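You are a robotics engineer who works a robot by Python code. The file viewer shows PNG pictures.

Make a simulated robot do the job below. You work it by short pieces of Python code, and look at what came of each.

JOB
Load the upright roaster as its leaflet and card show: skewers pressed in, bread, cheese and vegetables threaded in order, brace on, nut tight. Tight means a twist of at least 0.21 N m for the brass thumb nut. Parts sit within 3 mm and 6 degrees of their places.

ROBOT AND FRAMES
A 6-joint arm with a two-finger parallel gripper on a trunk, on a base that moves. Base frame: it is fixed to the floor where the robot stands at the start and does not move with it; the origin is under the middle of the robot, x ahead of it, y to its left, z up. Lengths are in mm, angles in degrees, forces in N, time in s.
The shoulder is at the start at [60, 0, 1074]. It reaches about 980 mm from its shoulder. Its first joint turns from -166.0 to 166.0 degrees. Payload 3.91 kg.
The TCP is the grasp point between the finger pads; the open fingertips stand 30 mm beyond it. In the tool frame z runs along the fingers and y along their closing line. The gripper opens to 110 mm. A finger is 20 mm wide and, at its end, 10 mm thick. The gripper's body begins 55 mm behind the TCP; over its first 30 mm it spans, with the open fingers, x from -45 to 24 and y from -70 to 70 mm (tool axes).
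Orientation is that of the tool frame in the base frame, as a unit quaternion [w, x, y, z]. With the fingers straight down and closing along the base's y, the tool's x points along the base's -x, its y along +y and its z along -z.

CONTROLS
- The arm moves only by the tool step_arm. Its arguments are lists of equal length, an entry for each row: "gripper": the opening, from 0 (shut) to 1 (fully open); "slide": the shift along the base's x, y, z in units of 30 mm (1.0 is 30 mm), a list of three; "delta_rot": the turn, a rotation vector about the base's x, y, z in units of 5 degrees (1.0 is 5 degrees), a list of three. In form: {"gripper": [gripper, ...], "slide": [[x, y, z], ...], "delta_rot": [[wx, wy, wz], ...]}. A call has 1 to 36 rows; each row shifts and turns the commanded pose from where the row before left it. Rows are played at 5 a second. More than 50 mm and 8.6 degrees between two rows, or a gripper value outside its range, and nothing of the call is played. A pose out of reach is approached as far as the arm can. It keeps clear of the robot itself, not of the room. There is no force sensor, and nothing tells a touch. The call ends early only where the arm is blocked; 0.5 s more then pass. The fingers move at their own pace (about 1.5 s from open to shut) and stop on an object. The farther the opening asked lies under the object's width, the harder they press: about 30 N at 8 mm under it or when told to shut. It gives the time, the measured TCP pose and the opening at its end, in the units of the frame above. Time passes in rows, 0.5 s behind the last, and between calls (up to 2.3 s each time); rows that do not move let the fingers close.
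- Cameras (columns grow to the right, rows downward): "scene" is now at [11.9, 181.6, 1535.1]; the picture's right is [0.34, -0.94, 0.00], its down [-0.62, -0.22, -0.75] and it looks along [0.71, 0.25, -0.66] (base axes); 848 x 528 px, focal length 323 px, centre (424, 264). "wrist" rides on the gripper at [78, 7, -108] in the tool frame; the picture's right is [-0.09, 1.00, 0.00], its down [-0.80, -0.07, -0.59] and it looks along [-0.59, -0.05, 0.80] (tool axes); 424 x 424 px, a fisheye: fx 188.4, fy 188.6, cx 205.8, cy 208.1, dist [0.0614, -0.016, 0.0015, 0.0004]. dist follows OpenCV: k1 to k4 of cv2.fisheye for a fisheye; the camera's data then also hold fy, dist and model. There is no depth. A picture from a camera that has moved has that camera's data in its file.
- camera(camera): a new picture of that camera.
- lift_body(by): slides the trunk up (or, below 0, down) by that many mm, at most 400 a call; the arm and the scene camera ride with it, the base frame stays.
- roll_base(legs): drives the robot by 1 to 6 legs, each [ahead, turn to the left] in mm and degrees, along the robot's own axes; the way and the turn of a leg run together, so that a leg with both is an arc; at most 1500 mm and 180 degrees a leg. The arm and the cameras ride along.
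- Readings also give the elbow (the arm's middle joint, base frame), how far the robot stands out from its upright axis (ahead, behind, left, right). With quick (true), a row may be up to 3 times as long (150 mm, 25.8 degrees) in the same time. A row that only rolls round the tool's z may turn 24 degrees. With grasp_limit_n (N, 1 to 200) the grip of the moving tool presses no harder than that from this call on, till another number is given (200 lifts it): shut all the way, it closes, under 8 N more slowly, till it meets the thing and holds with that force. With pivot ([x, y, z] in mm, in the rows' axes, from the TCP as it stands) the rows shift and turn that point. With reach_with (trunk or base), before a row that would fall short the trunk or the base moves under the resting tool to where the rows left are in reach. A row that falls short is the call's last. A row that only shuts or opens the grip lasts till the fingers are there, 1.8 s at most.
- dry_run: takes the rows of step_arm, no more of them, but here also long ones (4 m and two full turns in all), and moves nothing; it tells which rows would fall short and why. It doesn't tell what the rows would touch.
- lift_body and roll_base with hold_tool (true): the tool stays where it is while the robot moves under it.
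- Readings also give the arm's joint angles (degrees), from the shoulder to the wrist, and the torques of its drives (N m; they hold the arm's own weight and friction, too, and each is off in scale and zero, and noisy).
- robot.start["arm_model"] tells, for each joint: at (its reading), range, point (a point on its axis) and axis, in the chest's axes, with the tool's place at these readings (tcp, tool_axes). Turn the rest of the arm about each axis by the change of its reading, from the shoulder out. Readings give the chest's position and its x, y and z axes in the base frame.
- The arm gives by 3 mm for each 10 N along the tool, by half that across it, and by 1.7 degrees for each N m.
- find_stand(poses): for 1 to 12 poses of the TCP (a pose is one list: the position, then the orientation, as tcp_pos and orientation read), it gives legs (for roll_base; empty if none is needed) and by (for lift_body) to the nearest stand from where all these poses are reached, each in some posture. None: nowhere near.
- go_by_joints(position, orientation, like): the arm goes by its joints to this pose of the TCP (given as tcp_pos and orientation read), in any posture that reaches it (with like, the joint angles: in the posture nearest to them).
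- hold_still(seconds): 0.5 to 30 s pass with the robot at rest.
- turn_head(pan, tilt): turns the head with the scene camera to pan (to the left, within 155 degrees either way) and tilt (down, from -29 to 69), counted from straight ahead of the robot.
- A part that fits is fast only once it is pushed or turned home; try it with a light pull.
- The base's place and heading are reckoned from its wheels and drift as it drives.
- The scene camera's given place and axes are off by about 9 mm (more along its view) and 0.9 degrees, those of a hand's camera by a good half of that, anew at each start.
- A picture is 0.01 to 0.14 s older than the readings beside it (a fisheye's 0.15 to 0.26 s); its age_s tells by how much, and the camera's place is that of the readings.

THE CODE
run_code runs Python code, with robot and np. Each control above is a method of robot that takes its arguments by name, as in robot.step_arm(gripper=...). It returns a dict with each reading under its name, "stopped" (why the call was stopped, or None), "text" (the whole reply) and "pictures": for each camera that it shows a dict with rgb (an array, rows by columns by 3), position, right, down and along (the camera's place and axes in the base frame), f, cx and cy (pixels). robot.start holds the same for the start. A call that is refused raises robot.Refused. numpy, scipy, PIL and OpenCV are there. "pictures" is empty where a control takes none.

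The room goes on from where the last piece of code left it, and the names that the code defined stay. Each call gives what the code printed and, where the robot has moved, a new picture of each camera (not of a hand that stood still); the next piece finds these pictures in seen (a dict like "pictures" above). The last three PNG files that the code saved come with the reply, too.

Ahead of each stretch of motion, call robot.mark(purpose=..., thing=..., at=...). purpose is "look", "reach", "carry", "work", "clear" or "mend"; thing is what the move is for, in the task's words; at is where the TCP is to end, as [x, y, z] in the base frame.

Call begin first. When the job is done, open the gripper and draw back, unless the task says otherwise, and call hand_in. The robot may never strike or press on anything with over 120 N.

Request:
begin()

```text
The code runs in /workdir/runs/start0.
time_s: 0.0
tcp_pos: [495.3, -51.4, 1093.8]
orientation: [0.0, -0.001, 1.0, 0.0]
grip_width: 110.2
joint angles: [6.7, 9.7, 0.0, 112.0, 0.0, 58.3, -6.7]
joint torques: [0.22, -13.56, 0.07, -7.81, -0.07, 0.06, -0.1]
elbow: [162.7, -9.1, 1464.4]
trunk travel left (down, up): [-499.0, 111.0]
robot x, y, heading: [-5.0, 0.2, -0.0]
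stands out: [544.0, 260.0, 269.0, 263.0]
chest position: [0.7, 0.6, 1074.2]
chest axes: [[1.0, 0.0, -0.0001], [0.0, 1.0, 0.0], [0.0001, 0.0, 1.0]]
head pan, tilt: [19.7, 41.2]
at 0 s; pictures: scene, wrist
```

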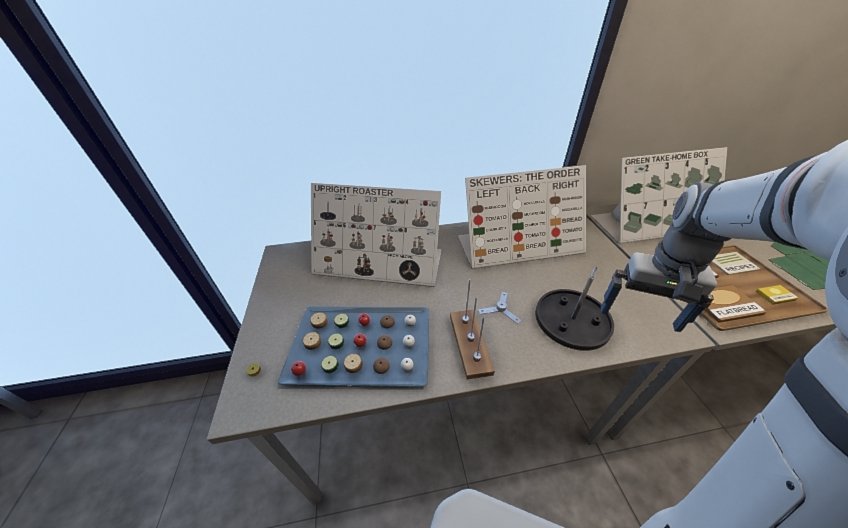

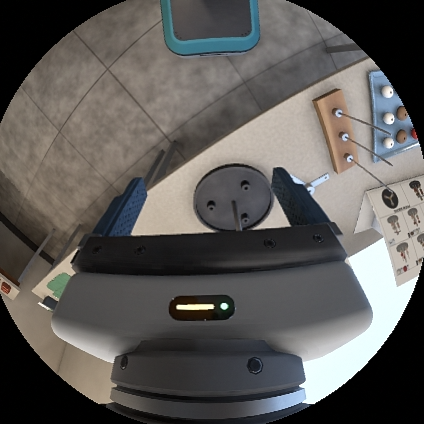

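```python
import numpy as np, cv2
from PIL import Image
print(robot.start.keys())
print({k:v for k,v in robot.start.items() if k not in('pictures','text')})
s=robot.start['pictures']['scene']
print({k:v for k,v in s.items() if k!='rgb'})
print({k:v for k,v in robot.start['pictures']['wrist'].items() if k!='rgb'})
def crop(rgb,x0,y0,x1,y1,k,name):
    im=cv2.resize(rgb[y0:y1,x0:x1],None,fx=k,fy=k,interpolation=cv2.INTER_CUBIC)
    Image.fromarray(im).save(name)
crop(s['rgb'],300,175,450,295,8,'a.png')
crop(s['rgb'],455,155,600,275,8,'b.png')
crop(s['rgb'],235,255,635,400,4,'c.png')
```

```text
dict_keys(['stopped', 'text', 'time_s', 'tcp_pos', 'orientation', 'grip_width', 'joint angles', 'joint torques', 'elbow', 'trunk travel left (down, up)', 'robot x, y, heading', 'stands out', 'chest position', 'chest axes', 'head pan, tilt', 'pictures', 'arm_model'])
{'stopped': None, 'time_s': 0.0, 'tcp_pos': [495.3, -51.4, 1093.8], 'orientation': [0.0, -0.001, 1.0, 0.0], 'grip_width': 110.2, 'joint angles': [6.7, 9.7, 0.0, 112.0, 0.0, 58.3, -6.7], 'joint torques': [0.22, -13.56, 0.07, -7.81, -0.07, 0.06, -0.1], 'elbow': [162.7, -9.1, 1464.4], 'trunk travel left (down, up)': [-499.0, 111.0], 'robot x, y, heading': [-5.0, 0.2, -0.0], 'stands out': [544.0, 260.0, 269.0, 263.0], 'chest position': [0.7, 0.6, 1074.2], 'chest axes': [[1.0, 0.0, -0.0001], [0.0, 1.0, 0.0], [0.0001, 0.0, 1.0]], 'head pan, tilt': [19.7, 41.2], 'arm_model': {'at': [6.73, 9.68, 0.0, 112.04, -0.01, 58.28, -6.73], 'range': [[-164.0, 164.0], [-84.0, 118.0], [0.0, 0.0], [2.0, 147.0], [-164.0, 164.0], [-115.0, 115.0], [-172.0, 172.0]], 'point': [[59.9, 0.0, -159.8], [59.9, 0.0, 0.2], [79.9, -2.4, 118.5], [163.7, -12.3, 388.1], [283.4, -26.4, 358.0], [496.0, -51.5, 225.8], [496.0, -51.5, 155.8]], 'axis': [[0.0001, 0.0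, -1.0], [0.1172, 0.9931, 0.0], [0.0, 0.0, 0.0], [0.1172, 0.9931, 0.0], [0.8448, -0.0997, -0.5257], [0.1171, 0.9931, -0.0001], [0.0001, -0.0001, -1.0]], 'slides': [False, False, False, False, False, False, False], 'tcp': [496.0, -51.5, 20.8], 'tool_axes': [[-1.0, 0.0, -0.0001], [0.0, 1.0, -0.0001], [0.0001, -0.0001, -1.0]]}}
{'position': array([  11.9,  181.6, 1535.1]), 'right': array([ 0.3364, -0.9417,  0.    ]), 'down': array([-0.6206, -0.2217, -0.7521]), 'along': array([ 0.7083,  0.253 , -0.659 ]), 'f': 322.7, 'cx': 424.0, 'cy': 264.0, 'age_s': 0.024}
{'position': array([ 419.5,  -43.6, 1202.5]), 'right': array([ 8.820e-02,  9.961e-01, -2.000e-04]), 'down': array([ 0.8015, -0.0709,  0.5938]), 'along': array([ 0.5915, -0.0526, -0.8046]), 'f': 188.4, 'cx': 205.8, 'cy': 208.1, 'fy': 188.6, 'dist': array([ 0.0614, -0.016 ,  0.0015,  0.0004]), 'model': 'fisheye', 'age_s': 0.184}
at 0 s; pictures: a.png, b.png, c.png
```

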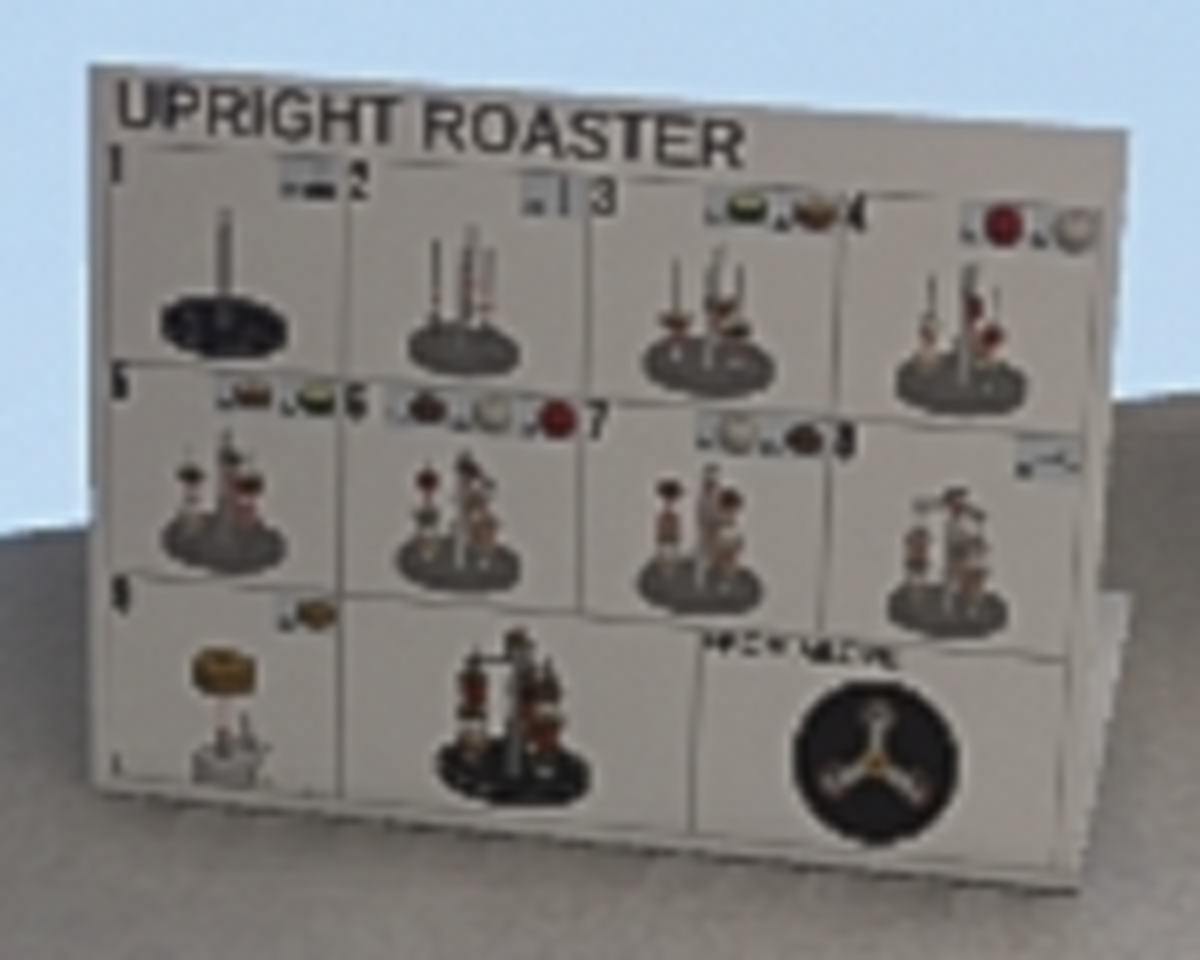

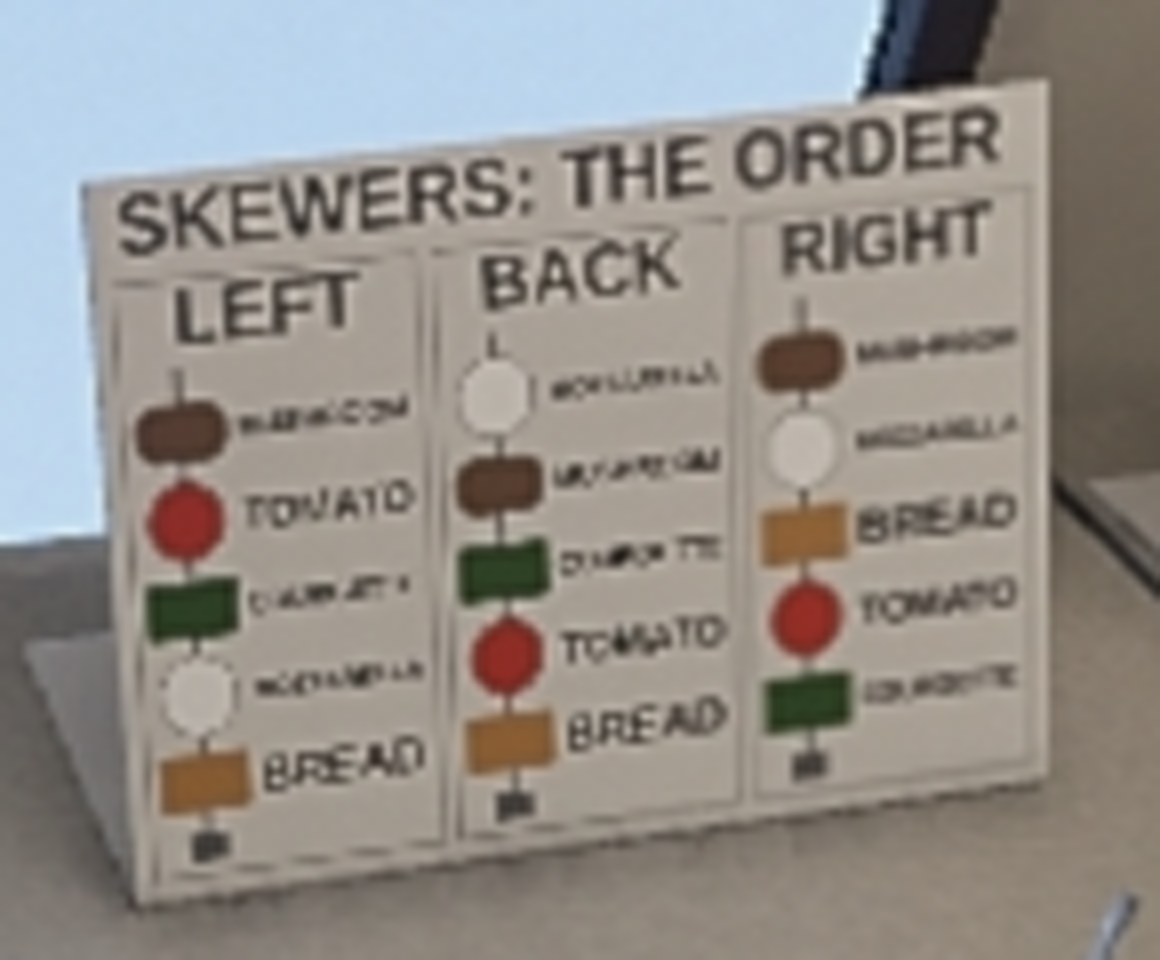

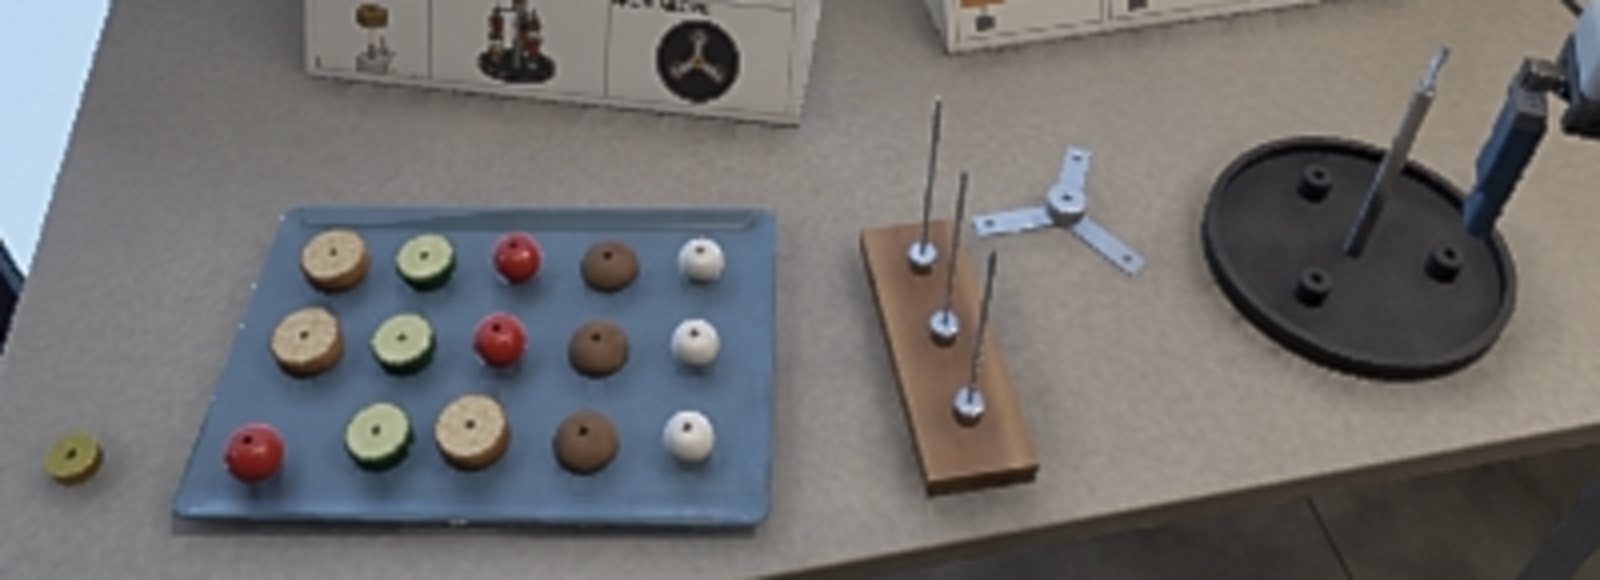

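```python
from scipy.spatial.transform import Rotation as Rot
from scipy.optimize import least_squares
def camR(c):
    R=np.array([c['right'],c['down'],c['along']],float).T
    u,_,vt=np.linalg.svd(R); return u@vt
def ray(c,u,v):
    R=camR(c)
    if c.get('model')=='fisheye':
        x=(u-c['cx'])/c['f']; y=(v-c['cy'])/c['fy']; td=np.hypot(x,y); k=c['dist']; t=td
        for i in range(20):
            f=t*(1+k[0]*t**2+k[1]*t**4+k[2]*t**6+k[3]*t**8)-td
            df=1+3*k[0]*t**2+5*k[1]*t**4+7*k[2]*t**6+9*k[3]*t**8
            t-=f/df
        d=np.array([np.sin(t)*x/max(td,1e-9),np.sin(t)*y/max(td,1e-9),np.cos(t)])
    else:
        d=np.array([(u-c['cx'])/c['f'],(v-c['cy'])/c['f'],1.]); d/=np.linalg.norm(d)
    return np.array(c['position'],float),R@d
def proj(c,P):
    P=np.asarray(P,float); one=P.ndim==1
    q=(np.atleast_2d(P)-c['position'])@camR(c)
    if c.get('model')=='fisheye':
        r=np.hypot(q[:,0],q[:,1])+1e-12; t=np.arctan2(r,q[:,2]); k=c['dist']
        td=t*(1+k[0]*t**2+k[1]*t**4+k[2]*t**6+k[3]*t**8)
        o=np.c_[c['cx']+c['f']*td*q[:,0]/r,c['cy']+c['fy']*td*q[:,1]/r]
    else:
        o=np.c_[c['cx']+c['f']*q[:,0]/q[:,2],c['cy']+c['f']*q[:,1]/q[:,2]]
    return o[0] if one else o
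def onz(c,u,v,z):
    o,d=ray(c,u,v); return o+d*(z-o[2])/d[2]
def tri(obs):
    A=np.zeros((3,3));b=np.zeros(3);rs=[]
    for c,u,v in obs:
        o,d=ray(c,u,v);M=np.eye(3)-np.outer(d,d);A+=M;b+=M@o;rs.append((o,M))
    p=np.linalg.solve(A,b)
    return p,[round(float(np.linalg.norm(M@(p-o))),2) for o,M in rs]
def avgpic(name,n=6):
    ps=[robot.camera(camera=name)['pictures'][name] for i in range(n)]
    c=dict(ps[-1]); c['rgb']=np.clip(np.mean([p['rgb'].astype(float) for p in ps],0)+.5,0,255).astype(np.uint8); return c
def show(c,x0,y0,x1,y1,k,name,pts=None,gamma=1.0,grid=10):
    rgb=c['rgb'] if isinstance(c,dict) else c
    im=rgb[y0:y1,x0:x1]
    if gamma!=1: im=(255*(im/255.)**gamma).astype(np.uint8)
    im=cv2.resize(im,None,fx=k,fy=k,interpolation=cv2.INTER_CUBIC).copy()
    if grid:
        for x in range((x0//grid+1)*grid,x1,grid):
            X=int((x-x0+.5)*k); cv2.line(im,(X,0),(X,8),(255,255,0),1); cv2.putText(im,str(x),(X-12,20),0,0.38,(255,255,0),1)
        for y in range((y0//grid+1)*grid,y1,grid):
            Y=int((y-y0+.5)*k); cv2.line(im,(0,Y),(8,Y),(255,255,0),1); cv2.putText(im,str(y),(10,Y+4),0,0.38,(255,255,0),1)
    if pts is not None:
        for p in np.atleast_2d(pts):
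            cv2.circle(im,(int(round((p[0]-x0+.5)*k-.5)),int(round((p[1]-y0+.5)*k-.5))),1,(0,255,0),-1)
    Image.fromarray(im).save(name)
np.set_printoptions(precision=2,suppress=True,linewidth=160)
S0=avgpic('scene');W0=avgpic('wrist')
show(S0,440,255,630,385,7,'a.png')
show(W0,180,70,424,240,6,'b.png')
show(S0,300,175,450,295,8,'c.png',grid=0)
print(robot.camera(camera='scene')['time_s'])
```

```text
Traceback (most recent call last):
  File "code2", line 59, in <module>
    print(robot.camera(camera='scene')['time_s'])
          ~~~~~~~~~~~~~~~~~~~~~~~~~~~~^^^^^^^^^^
KeyError: 'time_s'
at 0 s; pictures: a.png, b.png, c.png
```

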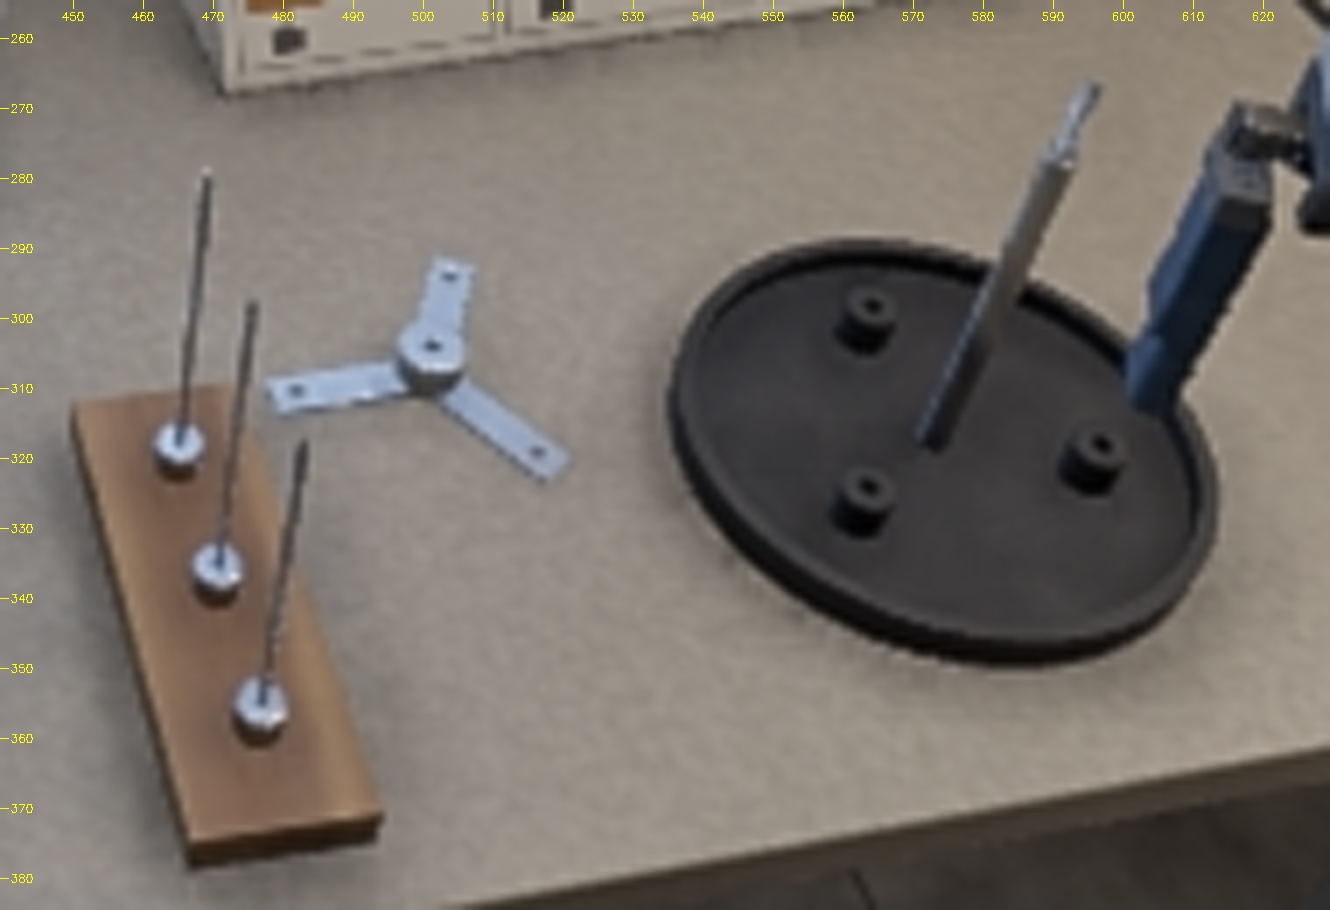

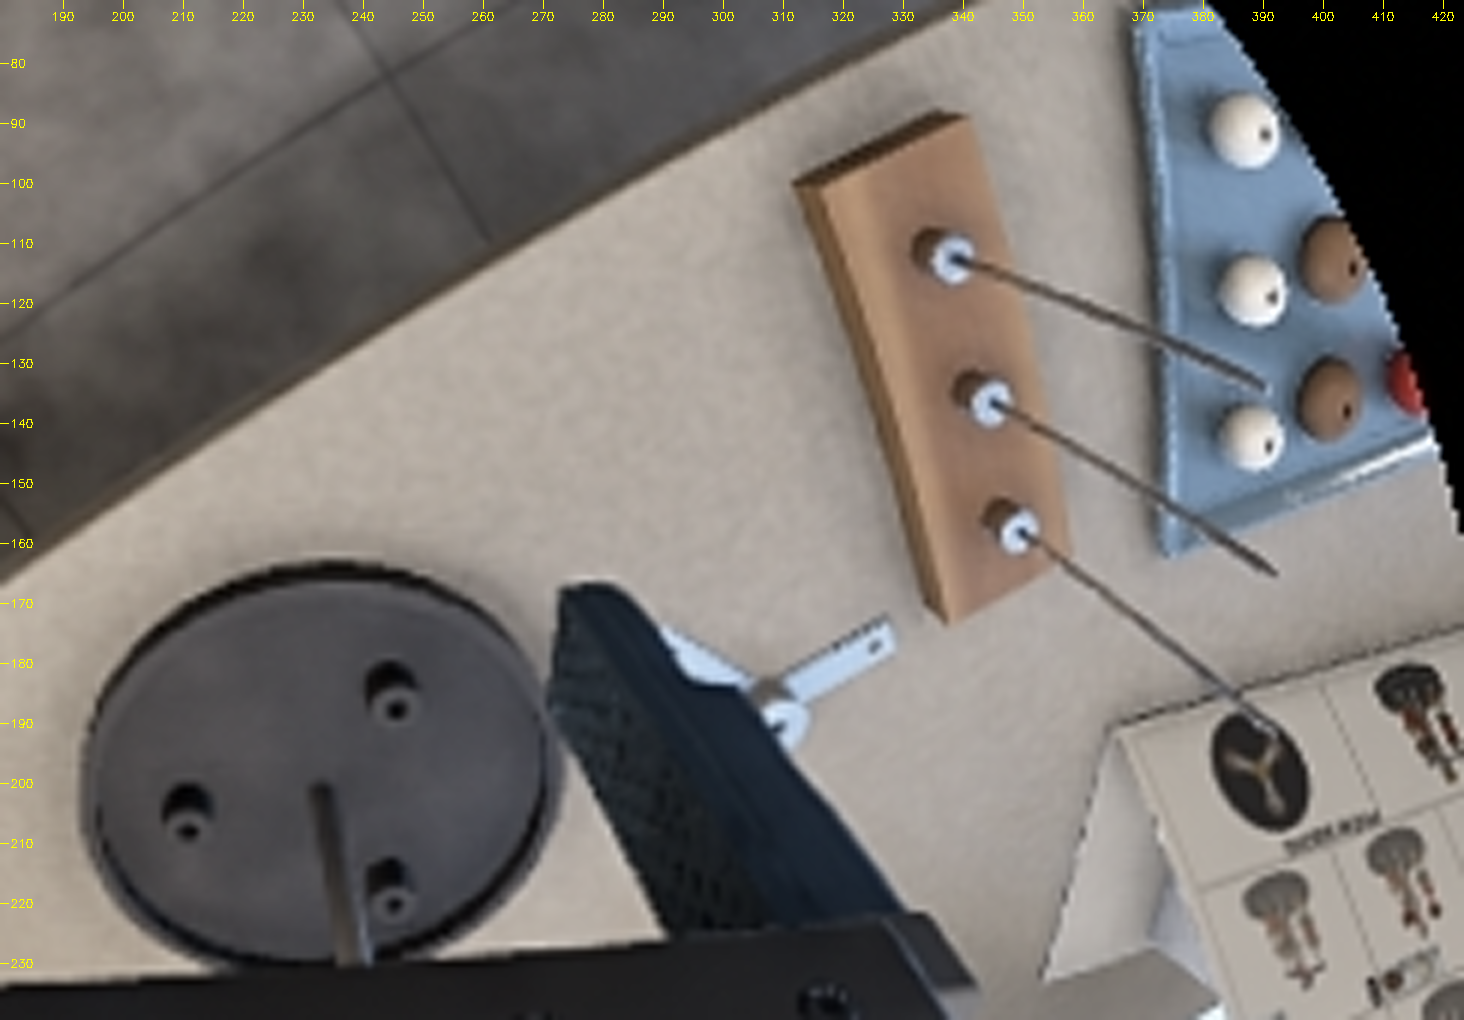

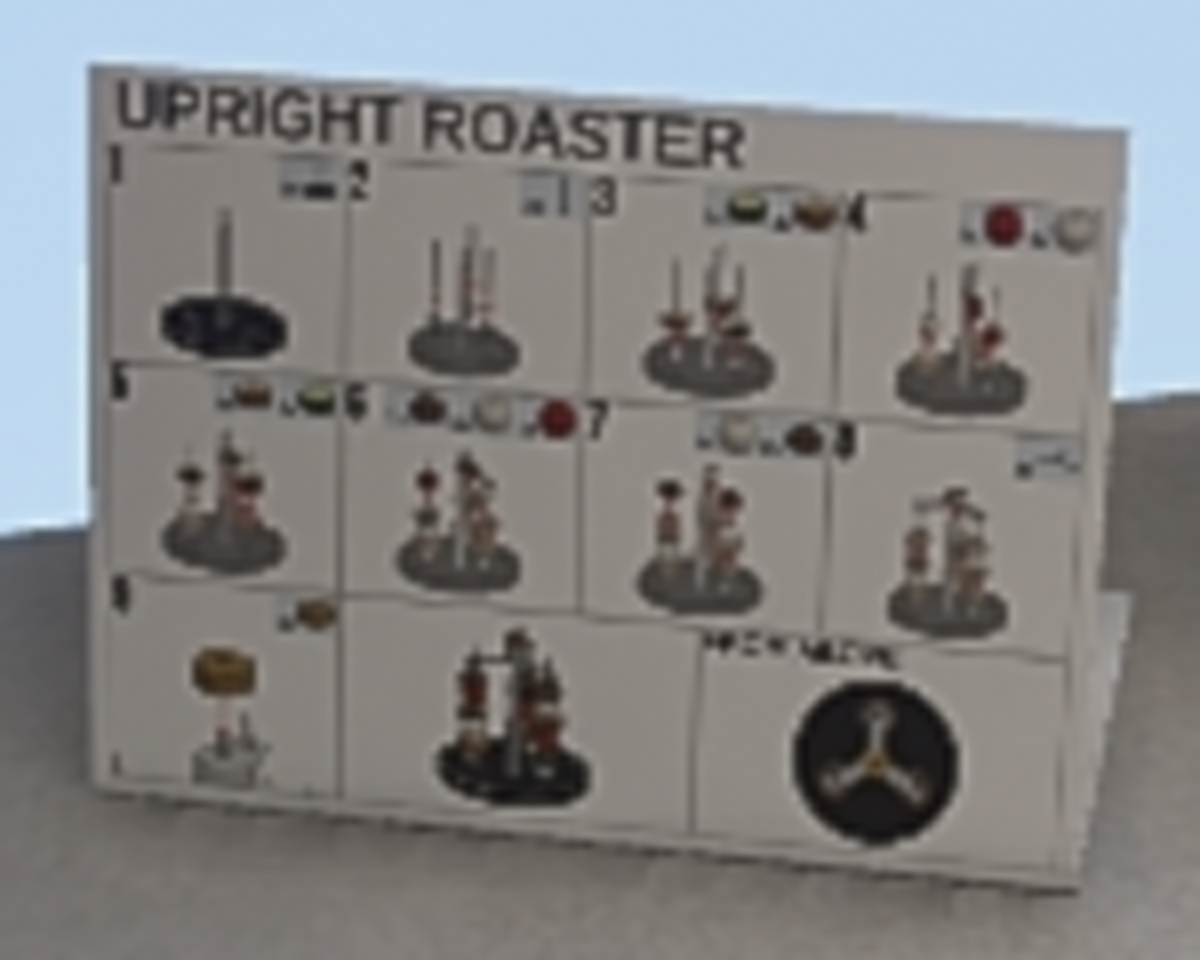

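```python
def px(X,Y,x0,y0,k): return (x0+(X+.5)/k-.5,y0+(Y+.5)/k-.5)
a=lambda X,Y:(S0,)+px(X,Y,440,255,7)
b=lambda X,Y:(W0,)+px(X,Y,180,70,6)
pairs={'sockB':(a(872,306),b(394,903)),'sockL':(a(870,486),b(397,708)),'sockR':(a(1101,444),b(189,831)),
'postbase':(a(932,438),b(321,793)),
'col1':(a(262,702),b(953,258)),'col2':(a(218,564),b(991,402)),'col3':(a(179,441),b(1019,531)),
'tip1':(a(303,440),b(1270,389)),'tip2':(a(253,300),b(1278,575)),'tip3':(a(207,170),b(1278,735)),
'hub':(a(433,346),b(778,726)),'armhole':(a(296,390),b(875,646)),
'blk':(a(381,815),b(795,182)),'blk2':(a(190,846),b(968,117)),'blk3':(a(72,404),b(1072,556))}
for k,v in pairs.items(): print(k,*tri(v))
for z in (740,750,760,800):
    print(z,onz(S0,253,369,z),onz(S0,298,368,z),onz(S0,410,320,z),onz(S0,319,320,z),onz(S0,210,438,z),onz(S0,715,345,z))
```

```text
sockB [700.61  22.62 883.65] [4.62, 4.62]
sockL [613.93  20.22 881.57] [1.96, 1.96]
sockR [643.49 -51.95 901.37] [1.66, 1.66]
postbase [654.72  -3.91 870.53] [2.7, 2.7]
col1 [463.02 208.67 866.57] [0.92, 0.92]
col2 [511.85 235.51 867.16] [2.03, 2.03]
col3 [560.35 262.24 867.86] [2.71, 2.71]
tip1 [ 463.87  211.45 1002.53] [1.07, 1.07]
tip2 [ 512.81  237.98 1003.  ] [2.27, 2.27]
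tip3 [ 562.83  265.59 1004.93] [3.2, 3.2]
hub [648.33 179.99 857.47] [3.85, 3.85]
armhole [622.7  227.72 841.17] [3.3, 3.3]
blk [447.3  160.87 843.48] [3.0, 3.0]
blk2 [415.36 220.82 848.04] [0.78, 0.78]
blk3 [576.57 308.03 852.9 ] [2.71, 2.71]
740 [300.56 779.76 740.  ] [344.38 666.08 740.  ] [602.03 438.79 740.  ] [506.5  706.22 740.  ] [124.36 747.71 740.  ] [ 814.57 -429.73  740.  ]
750 [296.93 772.23 750.  ] [340.2  659.98 750.  ] [594.61 435.56 750.  ] [500.28 699.62 750.  ] [122.95 740.59 750.  ] [ 804.48 -422.04  750.  ]
760 [293.3  764.71 760.  ] [336.02 653.89 760.  ] [587.19 432.32 760.  ] [494.06 693.02 760.  ] [121.53 733.47 760.  ] [ 794.38 -414.35  760.  ]
800 [278.78 734.62 800.  ] [319.29 629.52 800.  ] [557.5  419.38 800.  ] [469.17 666.63 800.  ] [115.88 704.99 800.  ] [ 754.  -383.6  800. ]
at 0 s; pictures: none, as the robot has not moved
```

```python
for nm,(u,v),z in [('nut',(253,369),850),('post',a(932,438)[1:],845),('sB',a(872,306)[1:],860),('sL',a(870,486)[1:],860),('sR',a(1101,444)[1:],860),('cardL',(472,268),838),('cardR',(586,253),838),('leafL',(311,274),838),('leafR',(435,286),838),('edge1',(210,438),838),('edge2',(715,345),838)]:
    print(nm,onz(S0,u,v,z))
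for nm,p in [('post',b(321,793)),('sB',b(394,903)),('sL',b(397,708)),('sR',b(189,831))]: print(nm,onz(*p,860 if nm!='post' else 845))
def q2R(q): return Rot.from_quat([q[1],q[2],q[3],q[0]]).as_matrix()
R0=q2R(robot.start['orientation']);p0=np.array(robot.start['tcp_pos'])
pts=[[x,y,z] for x in(-10,10) for y in(-65,-55,55,65) for z in (30,0,-30)]
uv=proj(W0,p0+np.array(pts)@R0.T)
show(W0,60,140,360,290,5,'a.png',pts=uv,gamma=0.6)
show(S0,590,200,760,340,7,'b.png',gamma=0.7)
print((W0['position']-p0)@R0, R0.T@camR(W0))
```

```text
nut [260.62 697.   850.  ]
post [682.82 -10.11 845.  ]
sB [732.25  17.59 860.  ]
sL [636.16  15.67 860.  ]
sR [686.8  -66.58 860.  ]
cardL [794.84 296.53 838.  ]
cardR [1000.61  -51.94  838.  ]
leafL [595.53 769.97 838.  ]
leafR [676.77 383.57 838.  ]
edge1 [110.5  677.94 838.  ]
edge2 [ 715.64 -354.38  838.  ]
post [669.69  -2.44 845.  ]
sB [715.25  25.32 860.  ]
sL [624.91  23.23 860.  ]
sR [672.28 -54.08 860.  ]
[  75.78    7.95 -108.7 ] [[-0.09 -0.8  -0.59]
 [ 1.   -0.07 -0.05]
 [ 0.   -0.59  0.8 ]]
at 0 s; pictures: a.png, b.png
```

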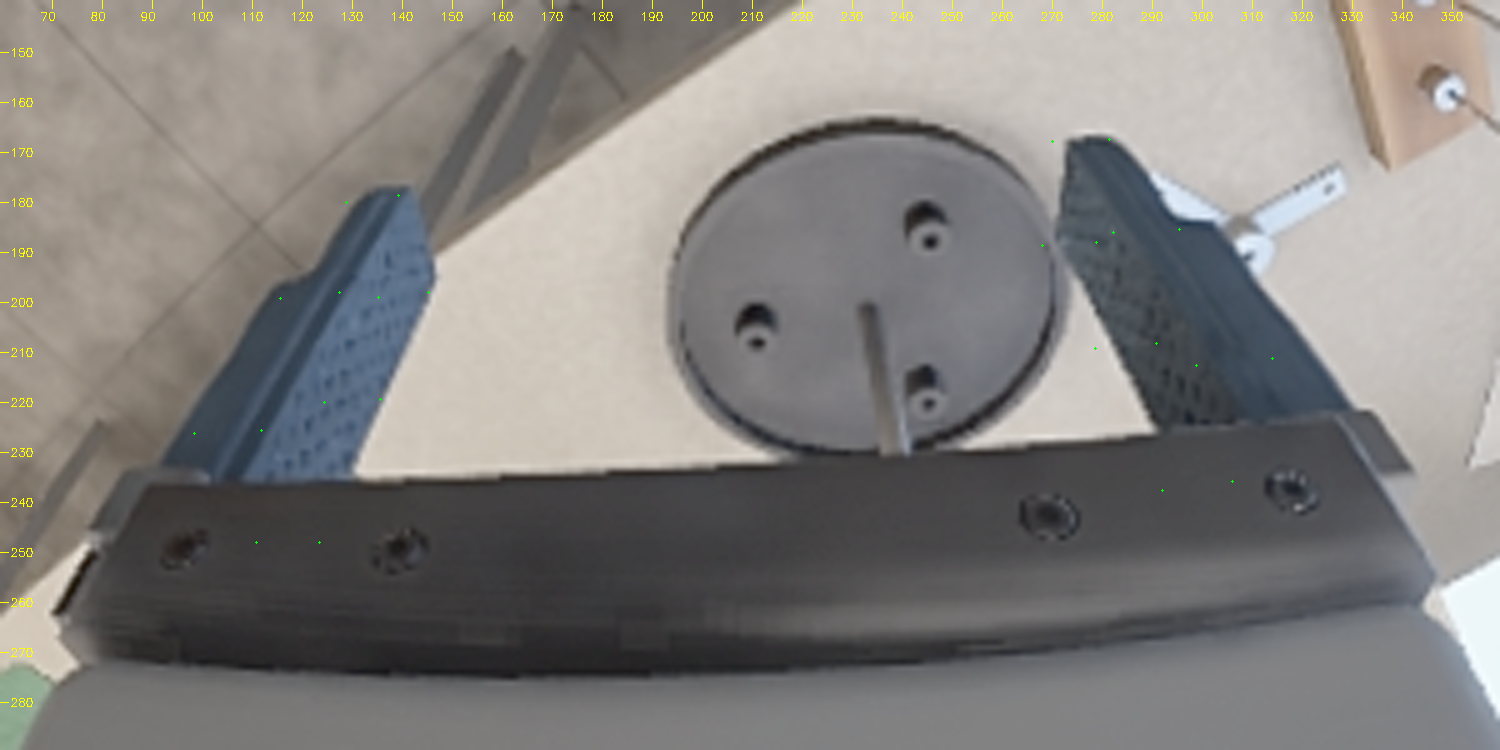

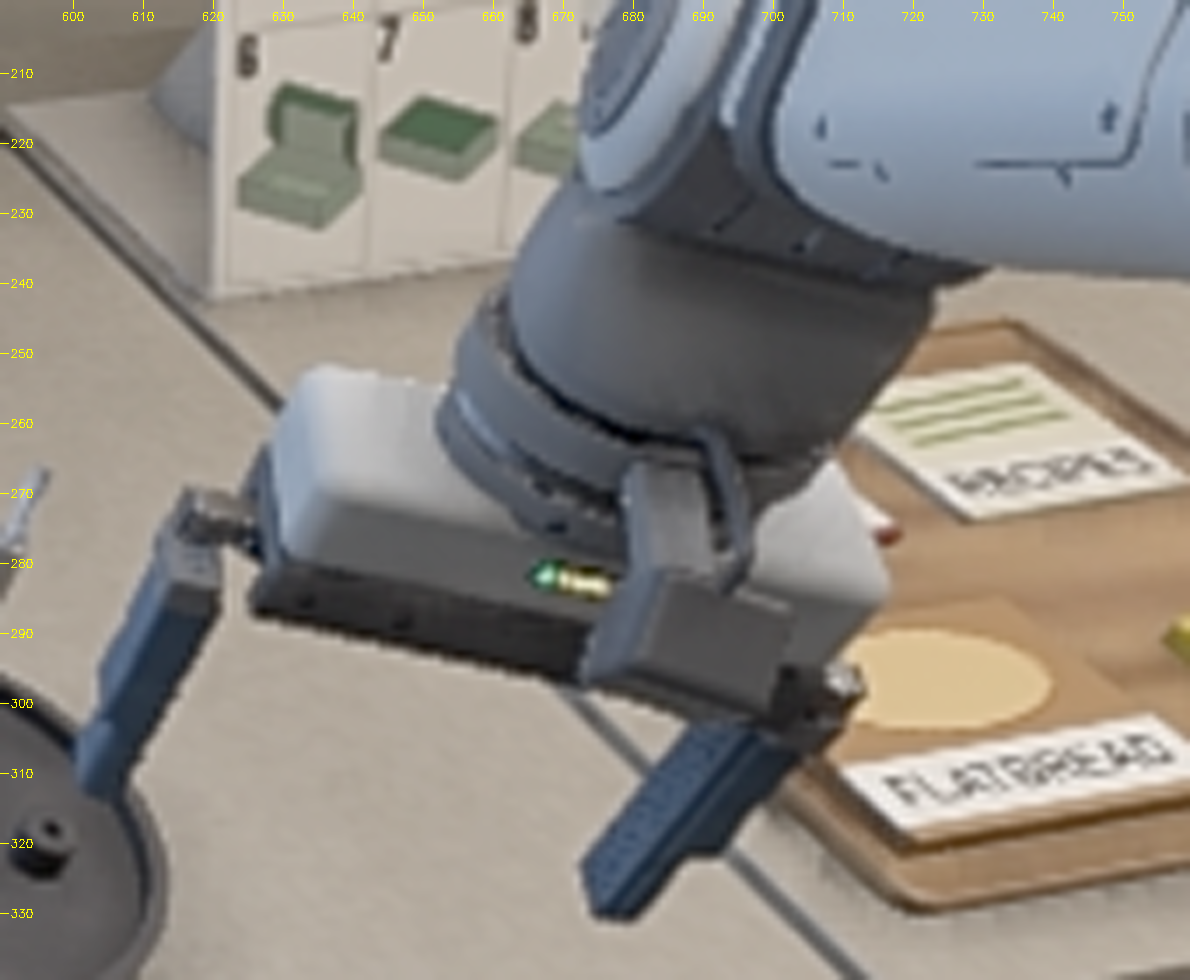

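```python
RD=np.diag([-1.,1,-1])
def Ry(yaw,tilt=0):
    # fingers down, camera side facing the robot when yaw=0; tilt>0: fingers point outward (away from camera side)
    return Rot.from_euler('z',yaw,degrees=True).as_matrix()@Rot.from_euler('y',-tilt,degrees=True).as_matrix()@RD
class St: pass
st=St(); st.p=np.array([496.7,-50.9,1095.0]); st.R=RD.copy(); st.g=110.
LOG=[]
def mj(t):
    t=np.clip(t,0,1); return t*t*(3-2*t)
def plan(segs,p=None,R=None,g=None):
    # segs: dicts p,R,g,n(rows),ov(rows of overlap with the previous one)
    p=st.p.copy() if p is None else p; R=st.R.copy() if R is None else R; g=st.g if g is None else g
    T=0; L=[]; pp,RR,gg=p,R,g
    for s in segs:
        p1=np.array(s.get('p',pp),float); R1=s.get('R',RR); g1=s.get('g',gg)
        dp=p1-pp; dr=Rot.from_matrix(R1@RR.T).as_rotvec()
        v=s.get('v',150.)
        n=s.get('n') or int(max(2,np.ceil(1.5*np.linalg.norm(dp)/(1.5*v*.2)),np.ceil(1.5*np.degrees(np.linalg.norm(dr))/8.)))
        t0=max(0,T-s.get('ov',0)); L.append((t0,n,dp,dr,g1-gg,s.get('lin',False))); T=max(T,t0+n); pp,RR,gg=p1,R1,g1
    P=[p];Rs=[R];G=[]
    for i in range(1,T+1):
        q=p.copy();Q=R.copy();h=g
        for t0,n,dp,dr,dg,lin in L:
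            w=np.clip((i-t0)/n,0,1) if lin else mj((i-t0)/n)
            q=q+w*dp;Q=Rot.from_rotvec(w*dr).as_matrix()@Q;h+=dg*np.clip((i-t0)/n,0,1)
        P.append(q);Rs.append(Q);G.append(float(np.clip(h/110.,0,1)))
    sl=[list(map(float,(P[i+1]-P[i])/30)) for i in range(T)]
    dr=[list(map(float,np.degrees(Rot.from_matrix(Rs[i+1]@Rs[i].T).as_rotvec())/5)) for i in range(T)]
    return dict(gripper=G,slide=sl,delta_rot=dr),P,Rs,gg
def go(segs,tag='',**kw):
    rows,P,Rs,g=plan(segs)
    r=robot.step_arm(**rows,**kw)
    st.p,st.R,st.g=P[-1],Rs[-1],g
    e=dict(tag=tag,cp=st.p.copy(),cR=st.R.copy(),g=g,r={k:v for k,v in r.items() if k not in('pictures','text')})
    e['W']=avgpic('wrist',4); e['S']=avgpic('scene',3)
    LOG.append(e); rep(e)
    if r['stopped']: print('STOPPED',r['stopped'],r['text'])
    return e
RC=R0.T@camR(W0)
def rep(e):
    r=e['r'];Rm=q2R(r['orientation']);W=e['W']
    Rw=camR(W)@RC.T
    print('#%d'%(len(LOG)-1),e['tag'],'t',r['time_s'],'cmd',e['cp'],'tcp-cmd',np.array(r['tcp_pos'])-e['cp'],'cam-cmd',W['position']-Rw@np.array([78,7,-108.])-e['cp'],
      'rot',np.degrees(Rot.from_matrix(Rm@e['cR'].T).as_rotvec()),'camrot',np.degrees(Rot.from_matrix(Rw@e['cR'].T).as_rotvec()),'grip',r['grip_width'])
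    print('    J',r['joint angles'],'tq',r['joint torques'],'chest',r['chest position'])
LOG.append(dict(tag='start',cp=st.p.copy(),cR=st.R.copy(),g=110,r={k:v for k,v in robot.start.items() if k not in('pictures','text')},W=W0,S=S0))
# post height
o,d=ray(*a(1090,88)); t=((np.array([682.8,-10.1])-o[:2])@d[:2])/(d[:2]@d[:2]); print('post top',o+t*d)
o,d=ray(*a(1058,160)); t=((np.array([682.8,-10.1])-o[:2])@d[:2])/(d[:2]@d[:2]); print('post shoulder',o+t*d)
robot.mark(purpose='reach',thing='nearest skewer',at=[464,209,990])
e=go([dict(p=[475,120,1085],R=Ry(10),g=40,n=8)],'toward skewer 1')
show(e['W'],0,0,424,280,3,'a.png',grid=20)
```

```text
post top [ 683.33   -8.21 1027.16]
post shoulder [683.2   -8.7  993.91]
#1 toward skewer 1 t 2.1 cmd [ 475.  120. 1085.] tcp-cmd [0.  0.2 0.3] cam-cmd [-0.93  2.2  -1.23] rot [-0.01  0.11  0.1 ] camrot [-0.03  0.02  0.23] grip 40.1
    J [-16.2, 9.4, 0.0, 114.1, 0.0, 56.6, 6.0] tq [0.7, -13.71, 0.02, -7.47, 0.01, 0.0, -0.14] chest [0.5, 0.6, 1074.2]
at 2 s; pictures: scene, wrist, a.png
```

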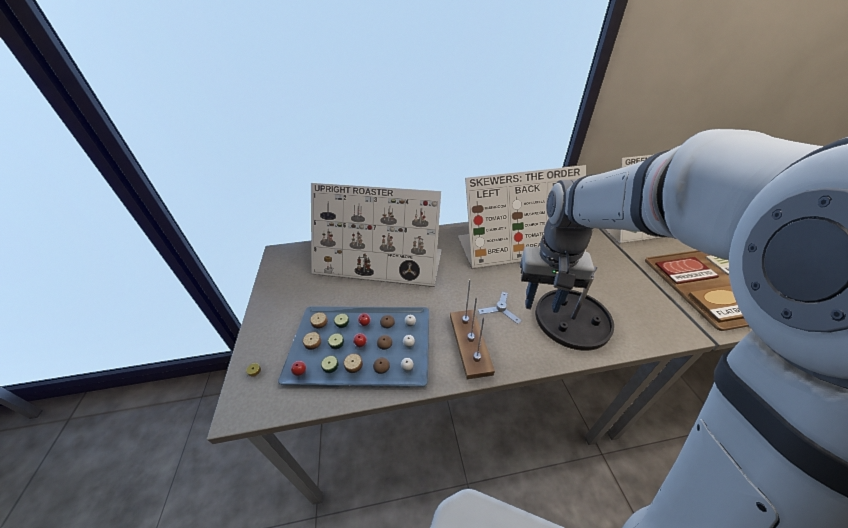

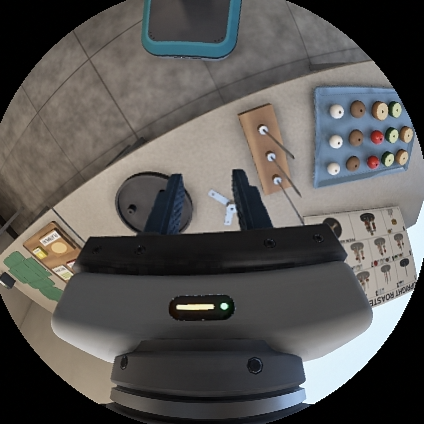

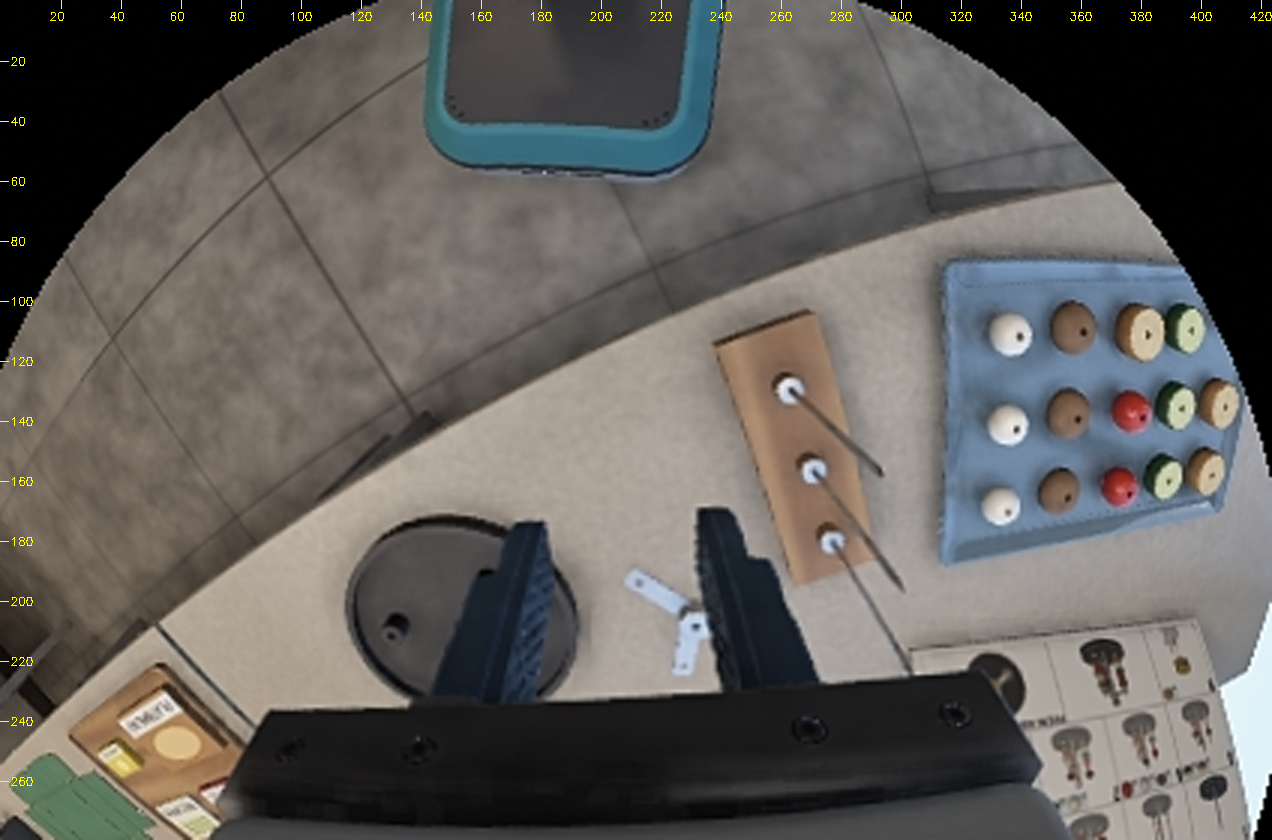

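```python
W1=LOG[1]['W']
show(W1,195,95,315,230,9,'a.png')
show(W1,310,80,424,195,10,'b.png')
show(S0,235,295,435,395,7,'c.png')
```

```text
at 2 s; pictures: a.png, b.png, c.png
```

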